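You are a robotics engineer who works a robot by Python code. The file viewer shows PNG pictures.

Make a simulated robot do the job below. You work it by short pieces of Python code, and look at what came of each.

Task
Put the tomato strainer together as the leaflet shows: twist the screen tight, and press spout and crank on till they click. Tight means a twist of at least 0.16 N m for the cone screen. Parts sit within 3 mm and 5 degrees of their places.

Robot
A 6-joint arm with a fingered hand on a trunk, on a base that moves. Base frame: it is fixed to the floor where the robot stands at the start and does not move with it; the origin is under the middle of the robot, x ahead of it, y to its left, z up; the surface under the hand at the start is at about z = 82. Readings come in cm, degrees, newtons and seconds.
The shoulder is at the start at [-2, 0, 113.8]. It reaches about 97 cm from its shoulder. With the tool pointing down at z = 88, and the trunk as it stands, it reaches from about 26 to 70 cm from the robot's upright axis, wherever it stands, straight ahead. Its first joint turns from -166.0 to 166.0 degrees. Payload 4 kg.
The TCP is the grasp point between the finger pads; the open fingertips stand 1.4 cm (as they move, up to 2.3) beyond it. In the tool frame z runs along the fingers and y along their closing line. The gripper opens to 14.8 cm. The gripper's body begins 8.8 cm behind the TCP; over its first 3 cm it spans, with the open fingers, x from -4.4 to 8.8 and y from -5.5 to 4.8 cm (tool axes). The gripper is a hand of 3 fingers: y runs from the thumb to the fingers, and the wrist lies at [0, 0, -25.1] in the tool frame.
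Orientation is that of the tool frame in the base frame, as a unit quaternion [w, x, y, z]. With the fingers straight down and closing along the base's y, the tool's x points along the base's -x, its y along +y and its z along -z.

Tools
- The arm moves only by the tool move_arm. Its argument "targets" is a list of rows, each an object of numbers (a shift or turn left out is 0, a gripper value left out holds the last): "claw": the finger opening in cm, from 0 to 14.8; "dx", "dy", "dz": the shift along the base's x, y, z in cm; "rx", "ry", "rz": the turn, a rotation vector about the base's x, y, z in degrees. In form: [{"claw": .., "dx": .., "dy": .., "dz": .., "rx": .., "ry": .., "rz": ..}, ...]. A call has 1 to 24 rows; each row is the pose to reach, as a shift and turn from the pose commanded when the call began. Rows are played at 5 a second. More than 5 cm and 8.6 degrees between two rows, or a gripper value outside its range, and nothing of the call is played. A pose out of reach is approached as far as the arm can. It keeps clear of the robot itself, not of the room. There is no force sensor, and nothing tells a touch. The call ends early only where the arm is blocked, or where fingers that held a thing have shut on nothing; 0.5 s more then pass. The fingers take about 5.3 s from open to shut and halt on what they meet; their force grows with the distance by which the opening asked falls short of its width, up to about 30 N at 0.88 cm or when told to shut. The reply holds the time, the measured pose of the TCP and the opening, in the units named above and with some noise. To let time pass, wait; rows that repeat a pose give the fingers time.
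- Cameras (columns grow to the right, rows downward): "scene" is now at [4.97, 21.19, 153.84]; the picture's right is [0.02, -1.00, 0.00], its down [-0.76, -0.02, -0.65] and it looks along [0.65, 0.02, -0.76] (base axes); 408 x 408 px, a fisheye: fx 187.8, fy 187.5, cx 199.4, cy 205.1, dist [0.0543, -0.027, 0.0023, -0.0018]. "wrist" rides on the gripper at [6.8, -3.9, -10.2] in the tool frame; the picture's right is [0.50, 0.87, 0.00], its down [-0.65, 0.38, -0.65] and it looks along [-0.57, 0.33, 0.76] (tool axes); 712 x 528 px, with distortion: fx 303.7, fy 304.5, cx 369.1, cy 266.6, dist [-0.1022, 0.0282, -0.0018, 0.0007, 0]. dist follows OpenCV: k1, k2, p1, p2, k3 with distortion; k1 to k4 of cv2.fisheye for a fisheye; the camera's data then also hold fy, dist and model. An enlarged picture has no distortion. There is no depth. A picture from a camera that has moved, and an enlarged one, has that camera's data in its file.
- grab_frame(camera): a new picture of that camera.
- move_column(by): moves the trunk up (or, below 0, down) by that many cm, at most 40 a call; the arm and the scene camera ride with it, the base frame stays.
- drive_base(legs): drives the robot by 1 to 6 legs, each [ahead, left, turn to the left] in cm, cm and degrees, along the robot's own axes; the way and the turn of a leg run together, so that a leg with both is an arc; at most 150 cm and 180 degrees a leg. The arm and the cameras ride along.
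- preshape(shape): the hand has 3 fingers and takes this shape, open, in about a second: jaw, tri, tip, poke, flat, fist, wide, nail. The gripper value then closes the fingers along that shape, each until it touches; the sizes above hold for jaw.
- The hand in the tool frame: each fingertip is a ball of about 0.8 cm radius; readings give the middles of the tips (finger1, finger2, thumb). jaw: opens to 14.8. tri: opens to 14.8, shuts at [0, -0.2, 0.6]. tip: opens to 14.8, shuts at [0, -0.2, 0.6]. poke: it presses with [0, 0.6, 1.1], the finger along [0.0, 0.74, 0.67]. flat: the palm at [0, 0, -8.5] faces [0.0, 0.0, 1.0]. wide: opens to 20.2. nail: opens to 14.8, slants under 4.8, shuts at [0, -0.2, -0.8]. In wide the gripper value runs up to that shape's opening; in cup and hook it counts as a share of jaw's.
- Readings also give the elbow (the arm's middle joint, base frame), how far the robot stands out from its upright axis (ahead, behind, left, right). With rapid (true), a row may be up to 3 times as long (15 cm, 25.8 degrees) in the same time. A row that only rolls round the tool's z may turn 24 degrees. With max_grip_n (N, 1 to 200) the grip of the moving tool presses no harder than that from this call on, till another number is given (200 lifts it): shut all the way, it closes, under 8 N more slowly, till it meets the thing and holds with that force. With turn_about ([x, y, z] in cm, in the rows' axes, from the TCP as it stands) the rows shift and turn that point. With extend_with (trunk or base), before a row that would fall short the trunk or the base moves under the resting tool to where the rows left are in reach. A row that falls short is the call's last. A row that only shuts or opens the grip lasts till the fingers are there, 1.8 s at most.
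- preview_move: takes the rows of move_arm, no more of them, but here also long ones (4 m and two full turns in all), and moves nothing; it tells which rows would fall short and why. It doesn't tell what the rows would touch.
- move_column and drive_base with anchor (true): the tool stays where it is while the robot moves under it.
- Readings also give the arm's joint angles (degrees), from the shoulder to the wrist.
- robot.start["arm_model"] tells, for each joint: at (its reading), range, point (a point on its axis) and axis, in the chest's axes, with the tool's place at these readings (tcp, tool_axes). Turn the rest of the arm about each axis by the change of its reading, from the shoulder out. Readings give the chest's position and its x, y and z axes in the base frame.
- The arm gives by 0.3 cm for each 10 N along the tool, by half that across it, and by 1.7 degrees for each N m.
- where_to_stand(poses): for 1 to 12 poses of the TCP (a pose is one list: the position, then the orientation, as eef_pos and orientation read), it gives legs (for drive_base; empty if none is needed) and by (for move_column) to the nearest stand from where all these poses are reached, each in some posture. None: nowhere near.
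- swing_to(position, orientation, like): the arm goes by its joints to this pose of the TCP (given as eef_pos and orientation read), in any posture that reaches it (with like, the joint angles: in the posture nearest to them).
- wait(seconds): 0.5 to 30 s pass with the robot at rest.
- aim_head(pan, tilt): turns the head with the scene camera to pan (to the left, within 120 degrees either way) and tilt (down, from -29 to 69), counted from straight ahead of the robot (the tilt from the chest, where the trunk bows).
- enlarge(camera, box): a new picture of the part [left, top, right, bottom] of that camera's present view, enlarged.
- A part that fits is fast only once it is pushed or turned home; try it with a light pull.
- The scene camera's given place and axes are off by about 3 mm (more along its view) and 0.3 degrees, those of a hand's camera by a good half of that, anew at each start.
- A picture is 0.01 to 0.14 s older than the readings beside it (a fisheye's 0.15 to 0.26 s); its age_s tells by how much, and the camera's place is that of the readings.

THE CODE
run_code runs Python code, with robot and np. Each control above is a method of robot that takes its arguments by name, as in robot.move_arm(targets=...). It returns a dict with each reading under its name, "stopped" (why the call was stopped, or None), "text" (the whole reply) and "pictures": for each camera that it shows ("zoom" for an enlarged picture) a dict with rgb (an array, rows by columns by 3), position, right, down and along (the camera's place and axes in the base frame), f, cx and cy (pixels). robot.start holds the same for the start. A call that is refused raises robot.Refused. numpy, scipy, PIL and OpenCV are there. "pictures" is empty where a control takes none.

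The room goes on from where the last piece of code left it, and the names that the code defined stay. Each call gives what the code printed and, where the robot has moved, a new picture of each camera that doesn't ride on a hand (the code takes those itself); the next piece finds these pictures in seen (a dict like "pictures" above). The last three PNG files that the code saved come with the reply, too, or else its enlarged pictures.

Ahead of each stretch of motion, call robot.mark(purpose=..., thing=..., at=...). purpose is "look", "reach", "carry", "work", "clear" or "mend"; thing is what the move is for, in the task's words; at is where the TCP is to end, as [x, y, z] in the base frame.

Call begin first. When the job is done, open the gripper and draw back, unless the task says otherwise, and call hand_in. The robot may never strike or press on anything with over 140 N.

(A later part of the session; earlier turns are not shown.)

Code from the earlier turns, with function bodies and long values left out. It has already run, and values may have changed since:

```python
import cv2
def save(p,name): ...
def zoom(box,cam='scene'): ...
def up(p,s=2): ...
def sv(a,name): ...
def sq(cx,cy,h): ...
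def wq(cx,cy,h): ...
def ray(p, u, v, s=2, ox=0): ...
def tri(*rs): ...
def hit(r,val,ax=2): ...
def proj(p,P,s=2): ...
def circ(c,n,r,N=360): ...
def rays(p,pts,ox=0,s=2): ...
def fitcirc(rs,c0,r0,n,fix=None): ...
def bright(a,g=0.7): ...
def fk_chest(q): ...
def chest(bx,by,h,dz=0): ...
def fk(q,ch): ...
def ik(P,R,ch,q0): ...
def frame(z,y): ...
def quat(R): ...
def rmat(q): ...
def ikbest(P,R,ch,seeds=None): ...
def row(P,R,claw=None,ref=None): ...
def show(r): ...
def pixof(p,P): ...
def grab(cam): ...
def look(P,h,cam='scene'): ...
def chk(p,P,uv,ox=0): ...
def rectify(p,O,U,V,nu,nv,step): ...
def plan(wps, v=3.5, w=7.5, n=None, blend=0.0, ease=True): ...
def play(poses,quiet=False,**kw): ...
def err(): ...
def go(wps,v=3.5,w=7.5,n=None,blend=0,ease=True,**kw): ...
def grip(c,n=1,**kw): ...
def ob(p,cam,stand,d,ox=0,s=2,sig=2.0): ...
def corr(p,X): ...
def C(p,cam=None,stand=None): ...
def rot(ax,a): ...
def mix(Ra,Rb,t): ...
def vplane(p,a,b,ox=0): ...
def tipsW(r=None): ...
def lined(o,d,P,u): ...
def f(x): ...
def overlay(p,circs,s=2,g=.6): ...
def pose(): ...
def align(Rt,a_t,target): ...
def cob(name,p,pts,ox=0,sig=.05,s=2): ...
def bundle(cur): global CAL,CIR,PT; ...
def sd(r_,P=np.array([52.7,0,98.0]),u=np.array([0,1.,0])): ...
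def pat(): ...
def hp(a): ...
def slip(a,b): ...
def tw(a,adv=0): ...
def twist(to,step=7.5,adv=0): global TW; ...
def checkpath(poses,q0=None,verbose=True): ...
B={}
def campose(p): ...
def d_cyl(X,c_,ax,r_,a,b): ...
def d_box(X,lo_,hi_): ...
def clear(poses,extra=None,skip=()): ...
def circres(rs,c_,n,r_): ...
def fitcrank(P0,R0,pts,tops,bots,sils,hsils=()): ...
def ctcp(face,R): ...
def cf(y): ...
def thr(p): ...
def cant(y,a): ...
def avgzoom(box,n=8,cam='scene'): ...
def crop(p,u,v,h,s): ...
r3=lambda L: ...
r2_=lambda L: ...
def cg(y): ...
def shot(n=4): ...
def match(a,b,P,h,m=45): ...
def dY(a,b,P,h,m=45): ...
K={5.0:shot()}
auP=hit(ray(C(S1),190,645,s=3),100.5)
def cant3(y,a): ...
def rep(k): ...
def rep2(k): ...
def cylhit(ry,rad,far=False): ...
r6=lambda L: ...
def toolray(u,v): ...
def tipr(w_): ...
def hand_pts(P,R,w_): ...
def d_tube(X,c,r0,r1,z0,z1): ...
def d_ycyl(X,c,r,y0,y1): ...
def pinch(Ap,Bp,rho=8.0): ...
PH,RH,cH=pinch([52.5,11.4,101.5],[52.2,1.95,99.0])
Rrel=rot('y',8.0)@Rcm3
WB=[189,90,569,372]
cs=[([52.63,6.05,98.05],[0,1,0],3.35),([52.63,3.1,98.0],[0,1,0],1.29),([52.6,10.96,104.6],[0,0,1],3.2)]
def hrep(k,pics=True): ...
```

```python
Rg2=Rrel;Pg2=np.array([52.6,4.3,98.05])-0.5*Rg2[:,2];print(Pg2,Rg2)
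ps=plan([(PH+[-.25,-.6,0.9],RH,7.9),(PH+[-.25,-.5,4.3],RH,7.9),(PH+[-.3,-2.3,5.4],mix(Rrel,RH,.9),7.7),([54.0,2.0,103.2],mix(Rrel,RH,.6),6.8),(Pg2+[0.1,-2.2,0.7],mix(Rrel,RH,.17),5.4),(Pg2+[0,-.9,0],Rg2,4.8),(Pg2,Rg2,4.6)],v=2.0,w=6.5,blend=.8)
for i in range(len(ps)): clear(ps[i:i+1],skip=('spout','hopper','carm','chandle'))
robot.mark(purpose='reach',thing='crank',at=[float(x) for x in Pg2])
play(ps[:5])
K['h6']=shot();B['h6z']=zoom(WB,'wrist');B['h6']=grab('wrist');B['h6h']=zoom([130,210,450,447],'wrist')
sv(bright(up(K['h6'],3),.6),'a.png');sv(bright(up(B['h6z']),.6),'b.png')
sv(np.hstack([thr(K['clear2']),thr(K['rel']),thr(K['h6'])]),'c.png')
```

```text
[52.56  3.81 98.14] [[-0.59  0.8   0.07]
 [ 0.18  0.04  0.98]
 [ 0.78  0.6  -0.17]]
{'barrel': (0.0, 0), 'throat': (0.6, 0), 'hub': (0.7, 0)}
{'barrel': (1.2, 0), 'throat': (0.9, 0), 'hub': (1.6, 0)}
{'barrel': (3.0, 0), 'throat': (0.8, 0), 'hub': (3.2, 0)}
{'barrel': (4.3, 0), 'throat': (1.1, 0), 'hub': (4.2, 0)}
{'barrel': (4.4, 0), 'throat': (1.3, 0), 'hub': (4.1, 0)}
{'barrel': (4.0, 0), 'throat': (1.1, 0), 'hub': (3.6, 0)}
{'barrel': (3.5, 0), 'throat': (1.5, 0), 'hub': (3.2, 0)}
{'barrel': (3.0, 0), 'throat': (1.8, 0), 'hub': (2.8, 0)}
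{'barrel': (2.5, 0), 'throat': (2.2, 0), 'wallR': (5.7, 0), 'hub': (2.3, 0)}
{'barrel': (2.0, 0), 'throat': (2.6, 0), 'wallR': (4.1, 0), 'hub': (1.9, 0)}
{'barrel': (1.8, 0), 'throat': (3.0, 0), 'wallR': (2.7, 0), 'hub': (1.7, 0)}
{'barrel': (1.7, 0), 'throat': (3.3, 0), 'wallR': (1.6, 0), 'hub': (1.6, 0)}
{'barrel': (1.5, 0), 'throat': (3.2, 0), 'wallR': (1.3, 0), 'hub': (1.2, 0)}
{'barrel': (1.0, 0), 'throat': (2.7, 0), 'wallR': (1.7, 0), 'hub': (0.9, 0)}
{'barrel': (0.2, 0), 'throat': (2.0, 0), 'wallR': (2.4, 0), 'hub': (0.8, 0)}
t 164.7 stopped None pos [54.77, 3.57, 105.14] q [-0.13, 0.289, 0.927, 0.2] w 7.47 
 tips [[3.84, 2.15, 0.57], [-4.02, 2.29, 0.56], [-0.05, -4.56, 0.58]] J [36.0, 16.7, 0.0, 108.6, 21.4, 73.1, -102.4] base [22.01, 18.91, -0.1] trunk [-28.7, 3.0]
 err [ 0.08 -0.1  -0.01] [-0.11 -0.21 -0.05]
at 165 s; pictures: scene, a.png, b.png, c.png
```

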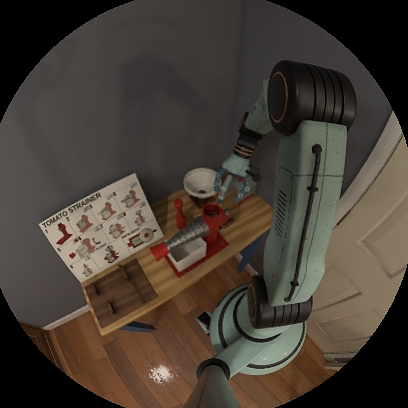

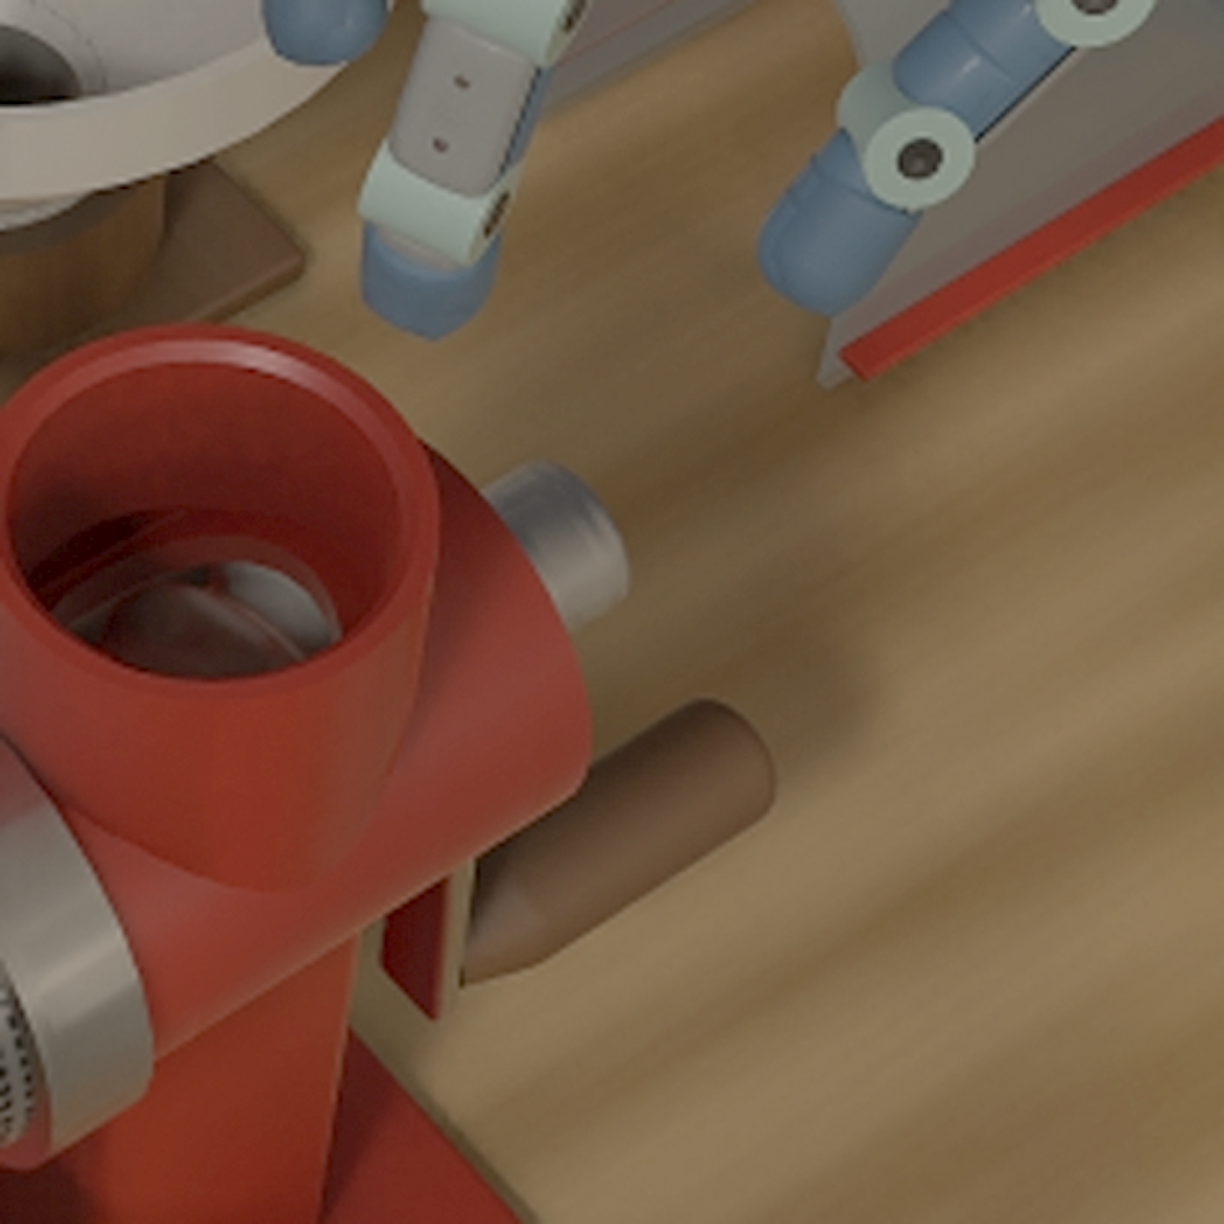

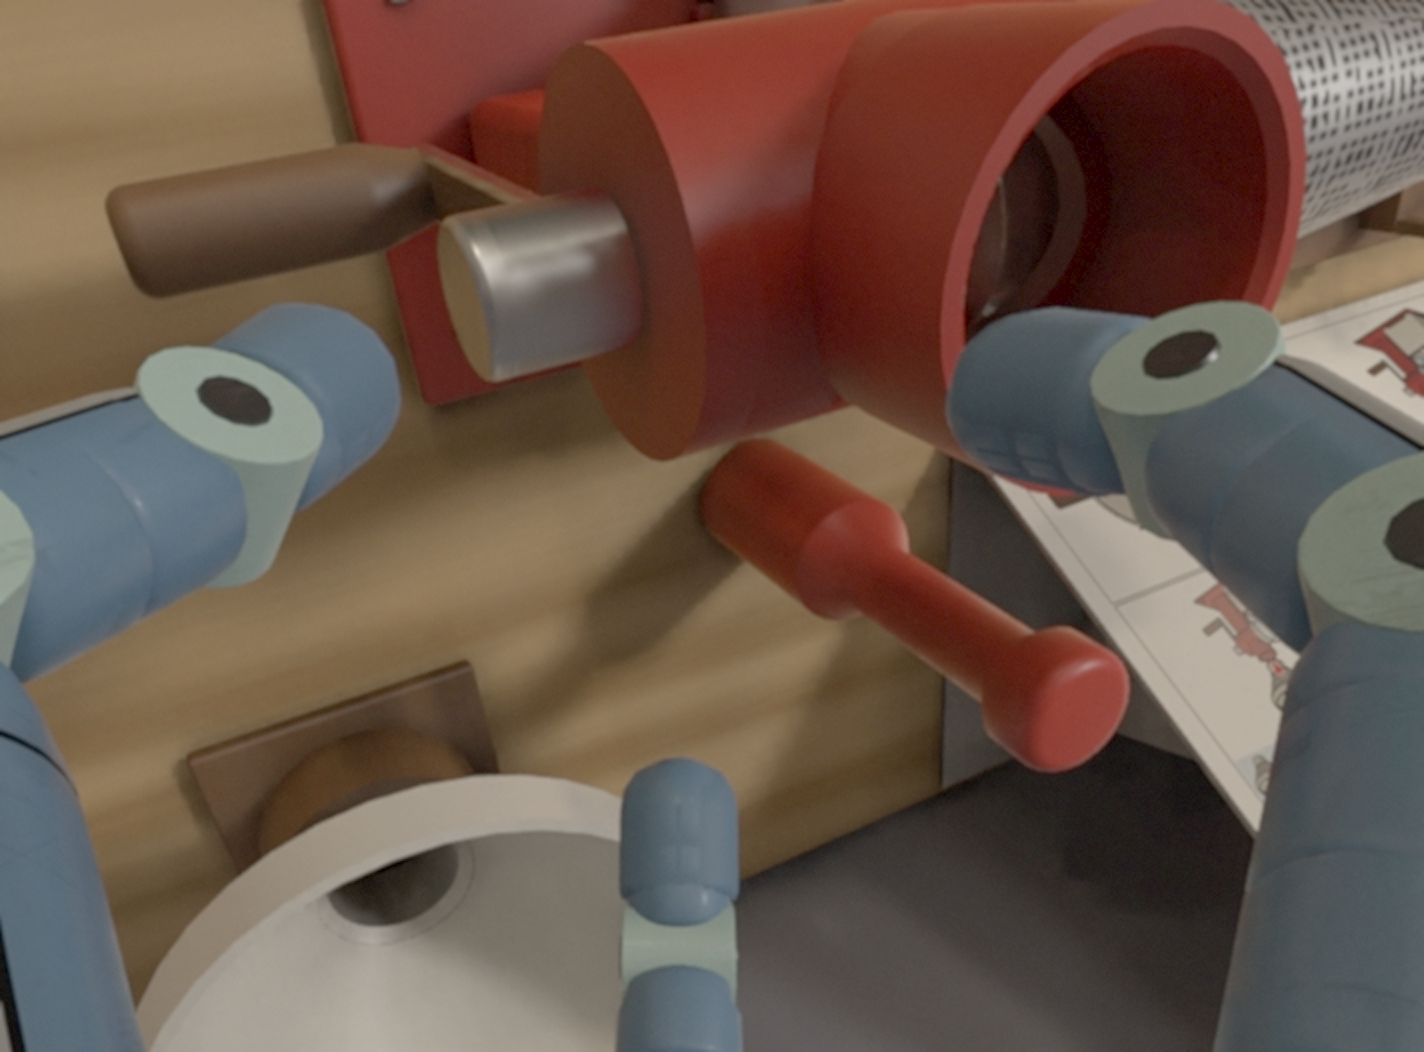

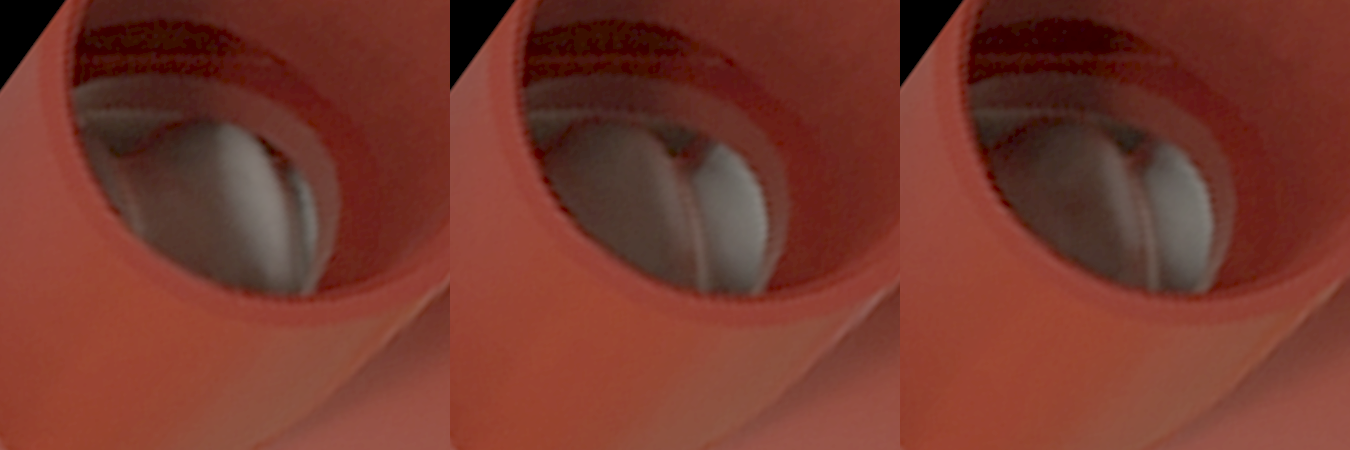

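```python
play(ps[5:])
B['g1']=zoom([219,110,519,332],'wrist');K['g1']=shot()
print(tipsW())
grip(0.0)
print(tipsW())
B['g2']=zoom([219,110,519,332],'wrist');K['g2']=shot();print(K['g1']['position'],K['g2']['position'])
sv(np.hstack([thr(K['clear2']),thr(K['g1']),thr(K['g2'])]),'a.png')
sv(np.hstack([bright(up(K['g1']),.6),bright(up(K['g2']),.6)]),'b.png');sv(np.hstack([bright(B['g1']['rgb'],.6),bright(B['g2']['rgb'],.6)]),'c.png')
```

```text
t 167.2 stopped None pos [52.53, 3.81, 98.1] q [-0.265, 0.365, 0.673, 0.586] w 4.46 
 tips [[2.7, 1.51, 0.6], [-2.79, 1.5, 0.65], [0.09, -3.04, 0.59]] J [51.0, 50.3, 0.0, 101.5, 44.7, 100.9, -114.4] base [22.01, 18.91, -0.1] trunk [-28.7, 3.0]
 err [-0.03  0.   -0.04] [-0.04  0.03  0.15]
[[ 52.18   4.96 101.01]
 [ 55.43   4.01  96.69]
 [ 50.08   4.26  96.26]]
t 168.9 stopped None pos [52.53, 3.81, 98.09] q [-0.266, 0.364, 0.674, 0.585] w 2.24 
 tips [[1.6, 0.76, 0.47], [-1.56, 1.04, 0.52], [-0.01, -1.84, 0.51]] J [51.0, 50.3, 0.0, 101.4, 44.6, 101.0, -114.4] base [22.01, 18.91, -0.1] trunk [-28.7, 3.0]
 err [-0.03  0.   -0.05] [-0.11  0.05  0.37]
[[52.22  4.6  99.72]
 [54.32  4.09 97.39]
 [51.09  4.22 96.9 ]]
[ 25.24  35.25 153.5 ] [ 25.24  35.25 153.5 ]
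at 169 s; pictures: scene, a.png, b.png, c.png
```

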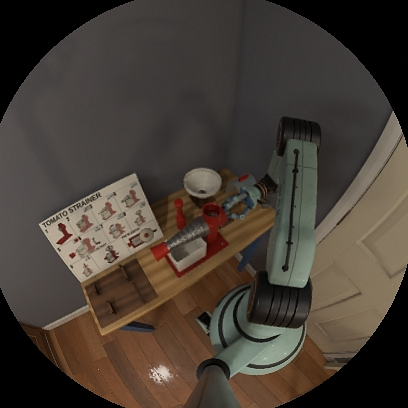

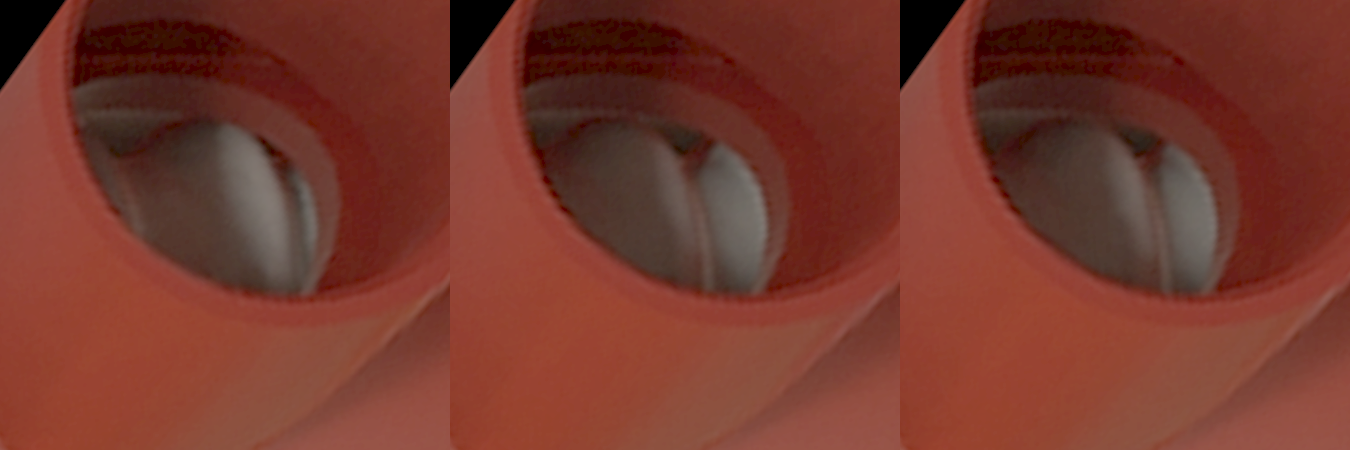

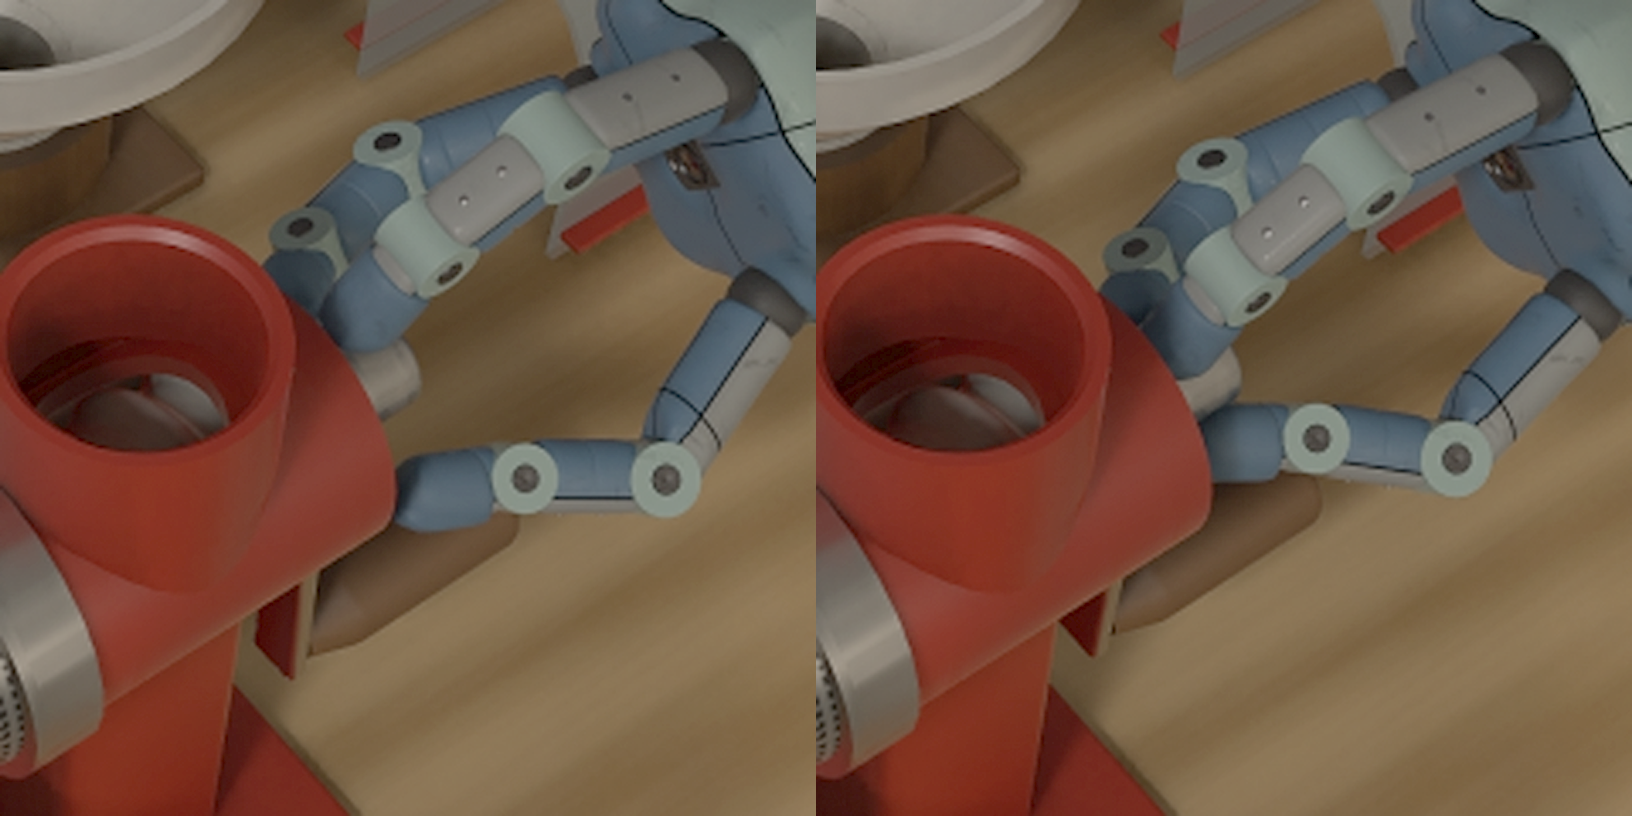

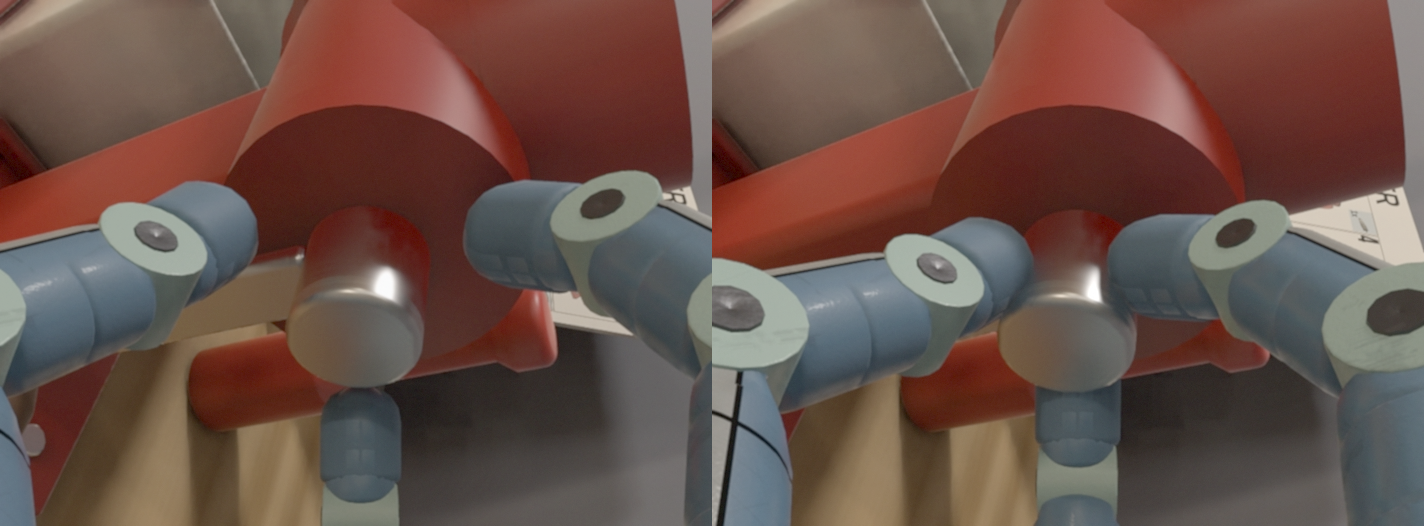

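```python
Rg3=rot('y',3.5)@Rg2;Pg3=Pg2+[0,-.72,0]
robot.mark(purpose='work',thing='crank',at=[float(x) for x in Pg3])
go([(Pg3,Rg3,0.0)],n=4)
B['g3']=zoom([219,110,519,332],'wrist');K['g3']=shot();print(K['g3']['position'])
print('auger',dY(K[5.0],K['g3'],auP,12,14),'hand',dY(K['g2'],K['g3'],hit(ray(C(K['g2']),500,438,s=2),96.5),18))
sv(np.hstack([thr(K['clear2']),thr(K['g2']),thr(K['g3'])]),'a.png')
sv(np.hstack([bright(up(K['g2']),.6),bright(up(K['g3']),.6)]),'b.png');sv(np.hstack([bright(B['g2']['rgb'],.6),bright(B['g3']['rgb'],.6)]),'c.png')
```

```text
t 170.3 stopped None pos [52.62, 3.07, 98.03] q [-0.286, 0.385, 0.664, 0.574] w 2.23 
 tips [[1.38, 0.76, 0.41], [-1.54, 0.89, 0.52], [0.02, -1.68, 0.46]] J [51.2, 50.8, 0.0, 99.9, 44.0, 101.7, -110.2] base [22.01, 18.91, -0.1] trunk [-28.7, 3.0]
 err [ 0.06 -0.02 -0.11] [-0.08  0.27  0.01]
[ 25.23  35.25 153.5 ]
auger (0.098, 0.043, 1.0) hand (-0.458, 0.096, 0.97)
at 170 s; pictures: scene, a.png, b.png, c.png
```

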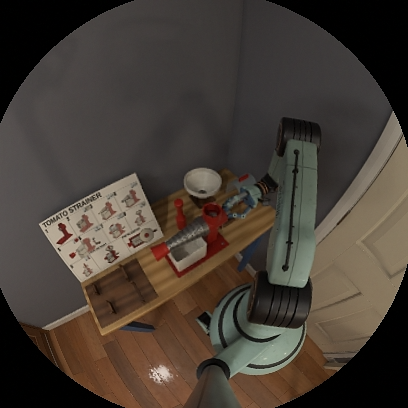

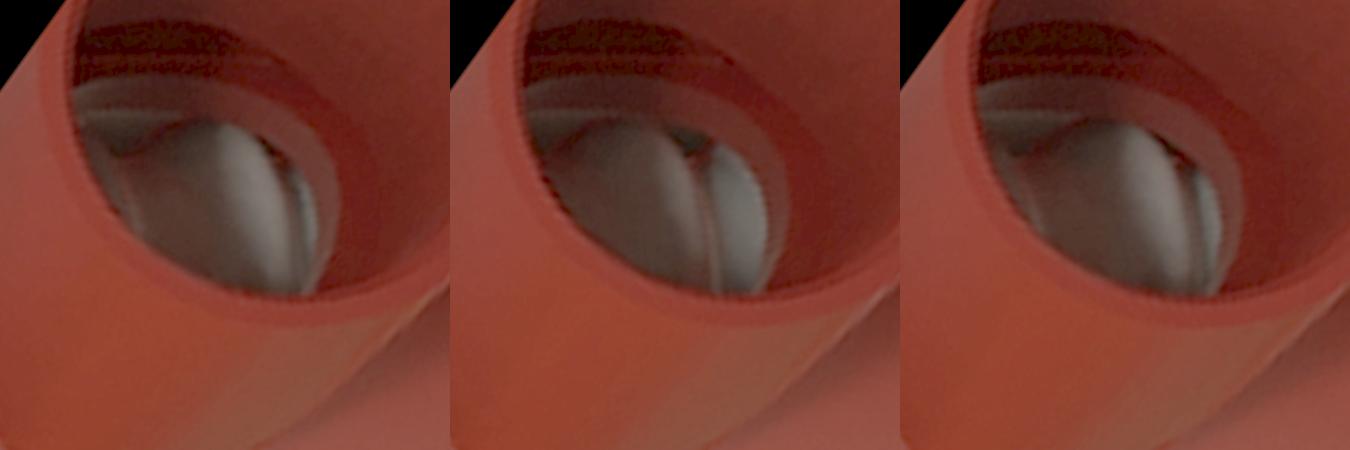

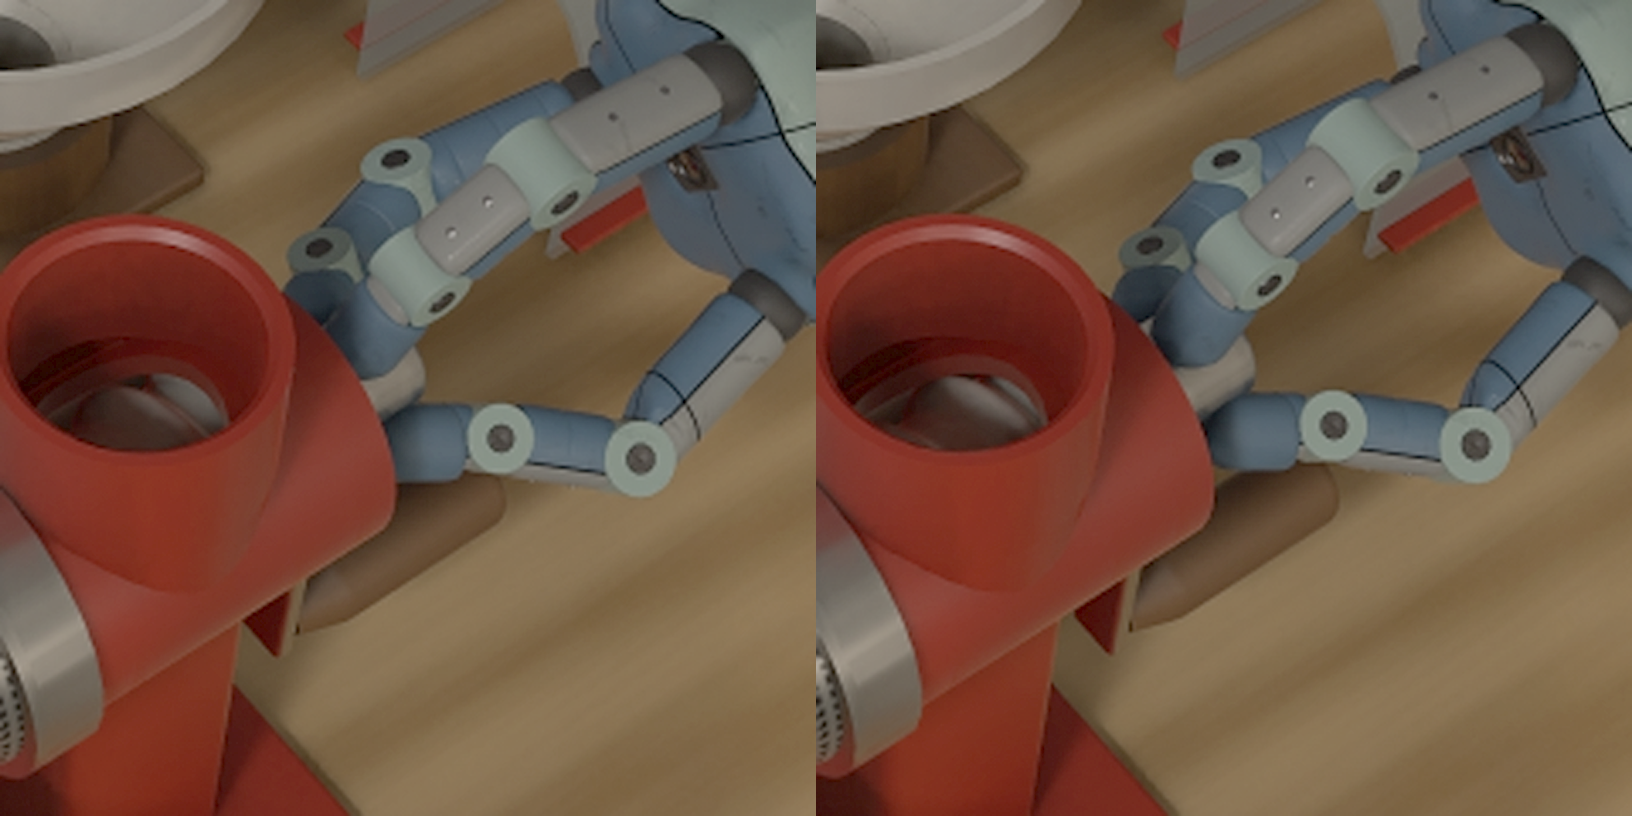

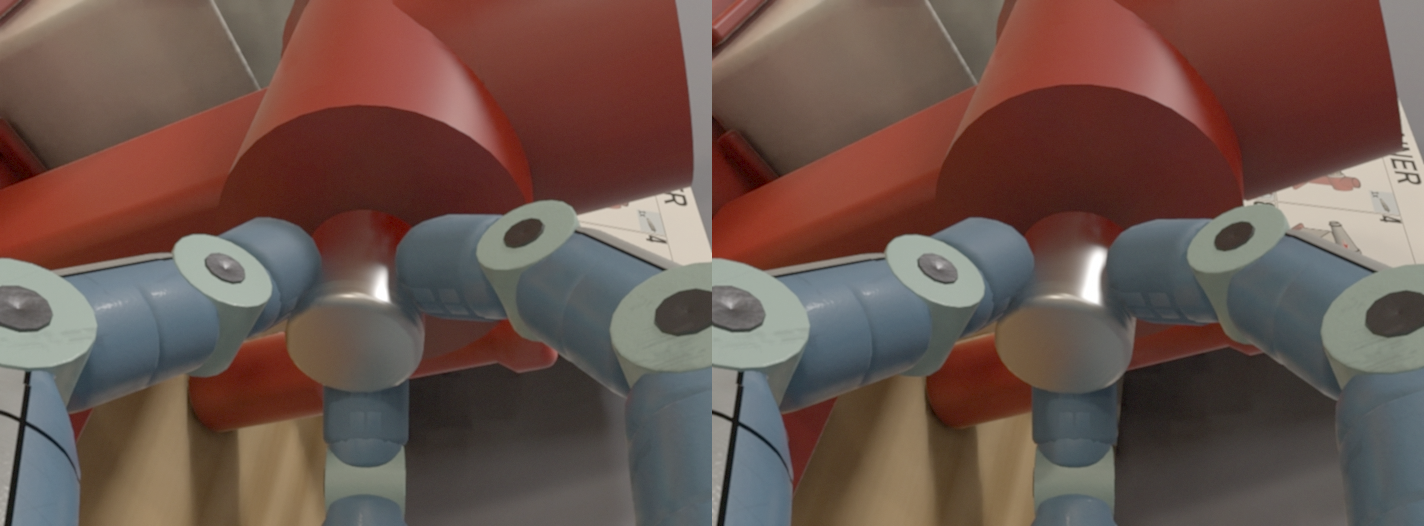

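```python
K['g3b']=shot(8);print(K['g3b']['position'],'ref',match(K['g2'],K['g3'],[53.5,8.2,104.6],16,10),match(K['g2'],K['g3b'],[53.5,8.2,104.6],16,10))
hb=hit(ray(C(K['g2']),420,385,s=2),98.3);palm=hit(ray(C(K['g2']),690,165,s=2),99.5);hd=hit(ray(C(K['g1']),505,535,s=2),88.2);ae=hit(ray(C(K['g1']),290,660,s=2),87.3)
for k in ('rel','g1','g3','g3b',5.7,5.0):
    print(k,'hub',dY(K['g2'],K[k],hb,6,16),'palm',dY(K['g2'],K[k],palm,14,25),'arm end vs g1',dY(K['g1'],K[k],ae,12,25),'auger',dY(K['g2'],K[k],auP+[0,.2,0],12,12))
W4=zoom([219,110,519,332],'wrist')
sv(np.hstack([bright(B['g3']['rgb'],.6),bright(W4['rgb'],.6)]),'a.png')
sv(np.hstack([bright(crop(K[k],200,190,45,5),.6) for k in ('g1','g2','g3b')]),'b.png')
```

```text
[ 25.23  35.25 153.5 ] ref (array([ 1.97, -0.04]), np.float32(0.99768806)) (array([ 1.97, -0.04]), np.float32(0.9978681))
rel hub (-0.023, -0.043, 0.96) palm (0.437, 0.367, 0.89) arm end vs g1 (0.605, 0.218, 0.96) auger (0.158, -0.004, 0.93)
g1 hub (0.166, -0.024, 0.97) palm (-0.034, 0.099, 0.91) arm end vs g1 (-0.001, -0.0, 1.0) auger (0.09, 0.007, 0.97)
g3 hub (-0.35, 0.061, 0.99) palm (-0.314, 0.335, 0.79) arm end vs g1 (-0.384, 0.533, 0.98) auger (-0.378, -0.118, 0.91)
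g3b hub (-0.351, 0.061, 0.99) palm (-0.314, 0.335, 0.78) arm end vs g1 (-0.384, 0.533, 0.98) auger (-0.377, -0.118, 0.91)
5.7 hub (-0.172, -0.011, 0.98) palm (0.077, -0.465, 0.62) arm end vs g1 (-0.262, 0.275, 0.99) auger (-0.207, -0.059, 0.97)
5.0 hub (-0.775, -0.076, 0.98) palm (-0.516, -0.537, 0.62) arm end vs g1 (-0.85, 0.287, 0.99) auger (-0.521, -0.231, 0.87)
at 170 s; pictures: a.png, b.png
```

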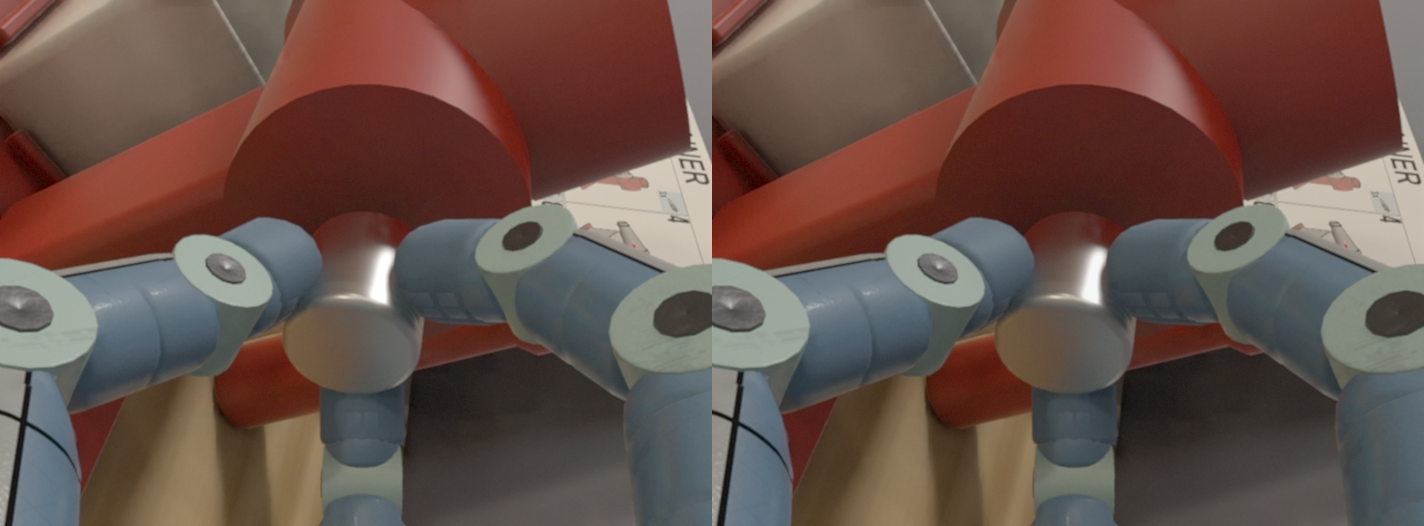

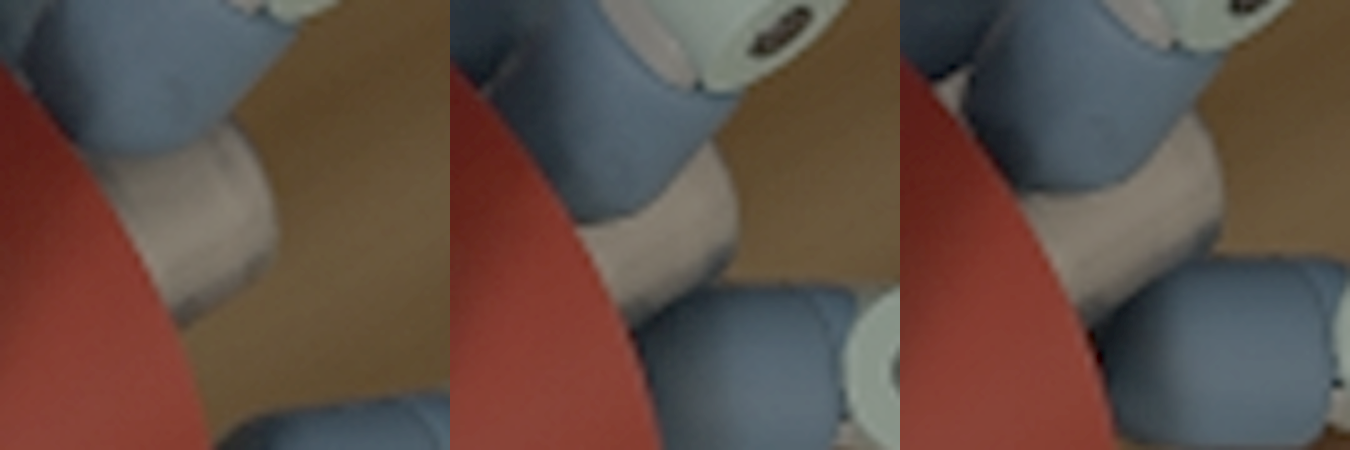

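```python
for k in ('g1','g2','g3','g3b','pull3','L6.3',5.0): print(k,np.array(K[k]['position']),[round(float(x),4) for x in K[k]['right']],[round(float(x),4) for x in K[k]['along']],match(K['g2'],K[k],[53.5,8.2,104.6],16,10)[0])
from scipy.ndimage import map_coordinates
def edgepts(p,c,n,r_,angs,w=8):
    Pc=circ(c,n,r_,360);uv=proj(C(p),Pc,s=1);g=cv2.GaussianBlur(np.sqrt(p['rgb'].astype(np.float32)),(0,0),.8);out=[]
    for i in angs:
        t=uv[(i+1)%360]-uv[i-1];nn=np.array([t[1],-t[0]])/np.linalg.norm(t);ss=np.arange(-w,w+.01,.1);q=uv[i]+ss[:,None]*nn
        pr=np.stack([map_coordinates(g[...,ch_],[q[:,1],q[:,0]],order=3,mode='nearest') for ch_ in range(3)],1)
        d=np.linalg.norm(np.gradient(pr,axis=0),axis=1);out.append(q[np.argmax(d)])
    return np.array(out)
for k in ('g1','g2','g3'):
    p=B[k];c=np.array([52.63,6.05,98.05])
    for w_ in (12,3):
        uv=proj(C(p),circ(c,[0,1,0],3.35,360),s=1);angs=[i for i in range(1,359,6) if uv[i,1]<165]
        e=edgepts(p,c,[0,1,0],3.35,angs,w_);x,res=fitcirc([ray(C(p),a_,b_,s=1) for a_,b_ in e],c,3.35,[0,1,0],fix=[3]);c=x[:3]
    print(k,c,res,'rel to cam',c-np.array(C(p)['position']))
```

```text
g1 [ 25.24  35.25 153.5 ] [-0.5731, -0.8195, 0.0] [0.5051, -0.3533, -0.7874] [-0.02  0.01]
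g2 [ 25.24  35.25 153.5 ] [-0.5731, -0.8195, 0.0] [0.5051, -0.3533, -0.7874] [-0.01  0.01]
g3 [ 25.23  35.25 153.5 ] [-0.5732, -0.8194, -0.0001] [0.5052, -0.3533, -0.7874] [ 1.97 -0.04]
g3b [ 25.23  35.25 153.5 ] [-0.5732, -0.8194, -0.0001] [0.5052, -0.3533, -0.7874] [ 1.97 -0.04]
pull3 [ 25.23  35.28 153.49] [-0.5731, -0.8195, 0.0001] [0.5052, -0.3534, -0.7874] [ 0.99 -0.03]
L6.3 [ 25.09  35.17 153.51] [-0.5731, -0.8195, -0.001] [0.5059, -0.3529, -0.7871] [-1.54 -0.26]
5.0 [ 25.24  35.25 153.5 ] [-0.5731, -0.8195, 0.0] [0.5051, -0.3533, -0.7874] [-0.08  0.06]
g1 [52.78  6.03 98.12] 0.007 rel to cam [ 8.03 11.5  -4.92]
g2 [52.76  6.   98.13] 0.005 rel to cam [ 8.01 11.49 -4.9 ]
g3 [52.7   5.94 98.14] 0.007 rel to cam [ 7.62 12.1  -5.35]
at 170 s; pictures: none, as the robot has not moved
```

```python
Pg4=Pg3+[0,-.28,0];Rg4=rot('y',1.5)@Rg3
robot.mark(purpose='work',thing='crank',at=[float(x) for x in Pg4])
go([(Pg4,Rg4,0.0)],n=2)
B['g4']=zoom([219,110,519,332],'wrist');K['g4']=shot(8);print(K['g4']['position'])
for k in ('g3','g4'):
    print(k,'hub',dY(K['g2'],K[k],hb,6,16),'arm end vs g1',dY(K['g1'],K[k],ae,12,25),'auger',dY(K[5.0],K[k],auP,12,12))
sv(np.hstack([thr(K['clear2']),thr(K['g3']),thr(K['g4'])]),'a.png')
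sv(np.hstack([bright(B['g3']['rgb'],.6),bright(B['g4']['rgb'],.6)]),'c.png')
```

```text
t 170.9 stopped None pos [52.54, 2.89, 98.15] q [-0.292, 0.39, 0.661, 0.57] w 2.23 
 tips [[1.38, 0.76, 0.41], [-1.64, 0.94, 0.51], [0.09, -1.76, 0.53]] J [51.3, 50.8, 0.0, 99.6, 43.7, 101.8, -108.9] base [22.01, 18.91, -0.1] trunk [-28.7, 3.0]
 err [-0.02  0.08  0.01] [-0.09 -0.17  0.03]
[ 25.22  35.27 153.5 ]
g3 hub (-0.35, 0.061, 0.99) arm end vs g1 (-0.384, 0.533, 0.98) auger (0.098, 0.043, 1.0)
g4 hub (-0.768, -0.001, 0.99) arm end vs g1 (-0.829, -0.01, 0.98) auger (0.112, -0.034, 0.98)
at 171 s; pictures: scene, a.png, c.png
```

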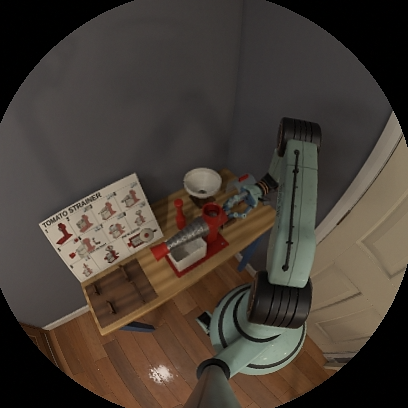

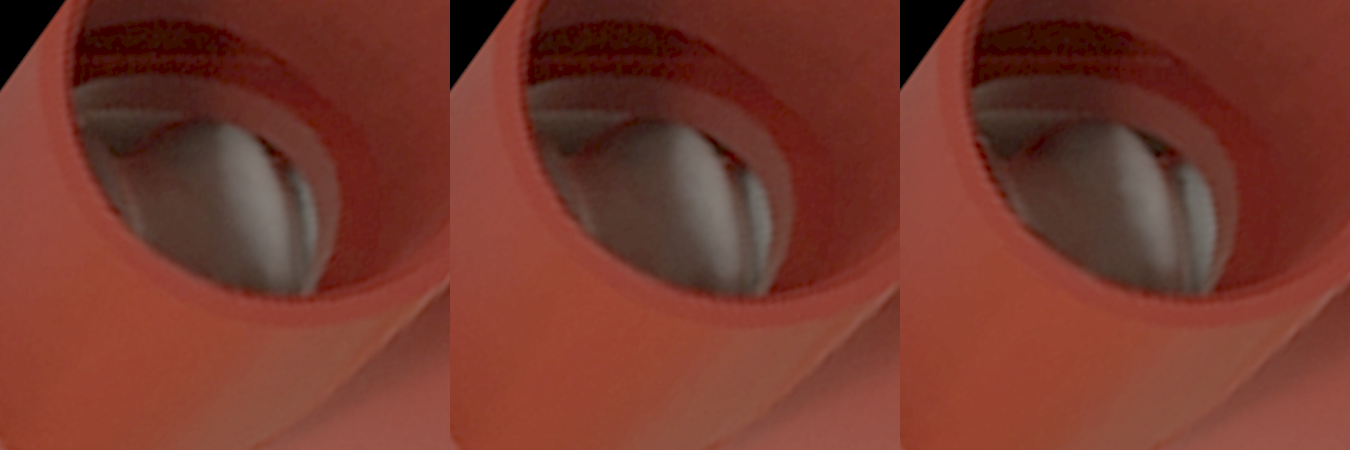

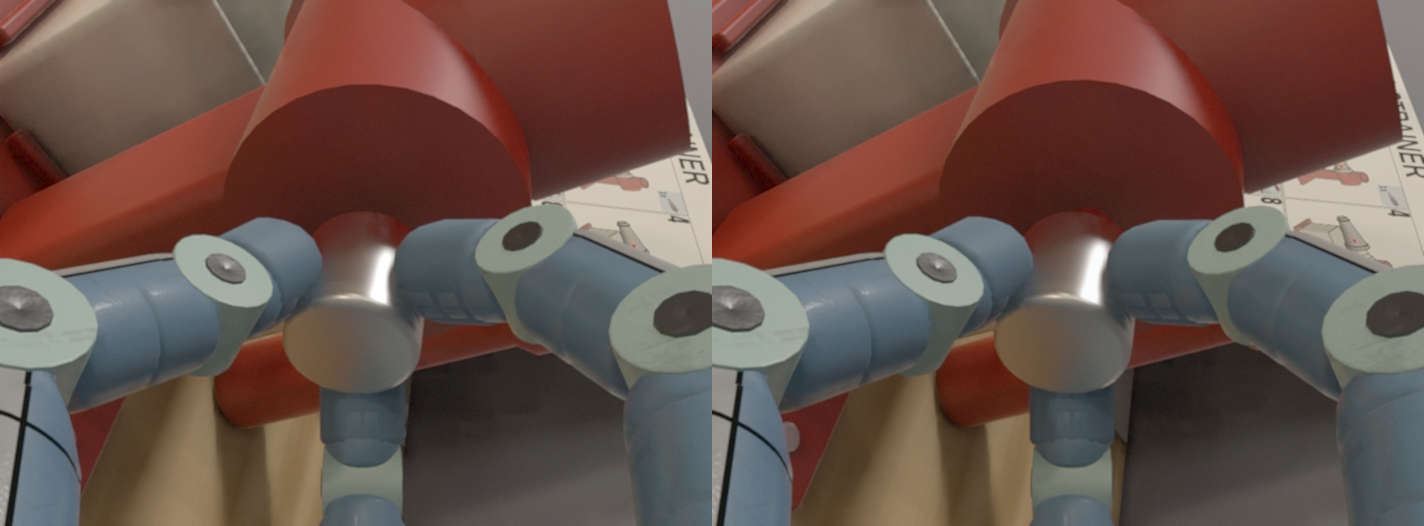

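```python
Pclr=Pg4+[0.03,-1.6,0]
robot.mark(purpose='mend',thing='crank',at=[float(x) for x in Pclr])
go([(Pclr,Rg4,0.0)],n=4)
B['g5']=zoom([219,110,519,332],'wrist');K['g5']=shot(8);print(K['g5']['position'],K['g5'].get('age_s'),B['g5'].get('age_s'))
print('auger',dY(K[5.0],K['g5'],auP,12,12))
sv(np.hstack([thr(K['clear2']),thr(K['g4']),thr(K['g5'])]),'a.png')
sv(np.hstack([bright(crop(K[k],205,175,60,6),.6) for k in ('clear2','g5')]),'b.png')
sv(np.hstack([bright(B['c13']['rgb'],.6),bright(B['g5']['rgb'],.6)]),'c.png')
```

```text
t 172.0 stopped None pos [52.61, 1.14, 97.98] q [-0.293, 0.39, 0.662, 0.569] w 2.12 
 tips [[1.38, 0.76, 0.41], [-1.67, 0.78, 0.56], [-0.02, -1.8, 0.57]] J [52.4, 52.1, 0.0, 96.4, 43.0, 103.5, -107.9] base [22.01, 18.91, -0.1] trunk [-28.7, 3.0]
 err [ 0.02 -0.07 -0.16] [-0.18 -0.08  0.17]
[ 25.23  35.24 153.5 ] 0.205 0.032
auger (0.084, -0.055, 0.99)
at 172 s; pictures: scene, a.png, b.png, c.png
```

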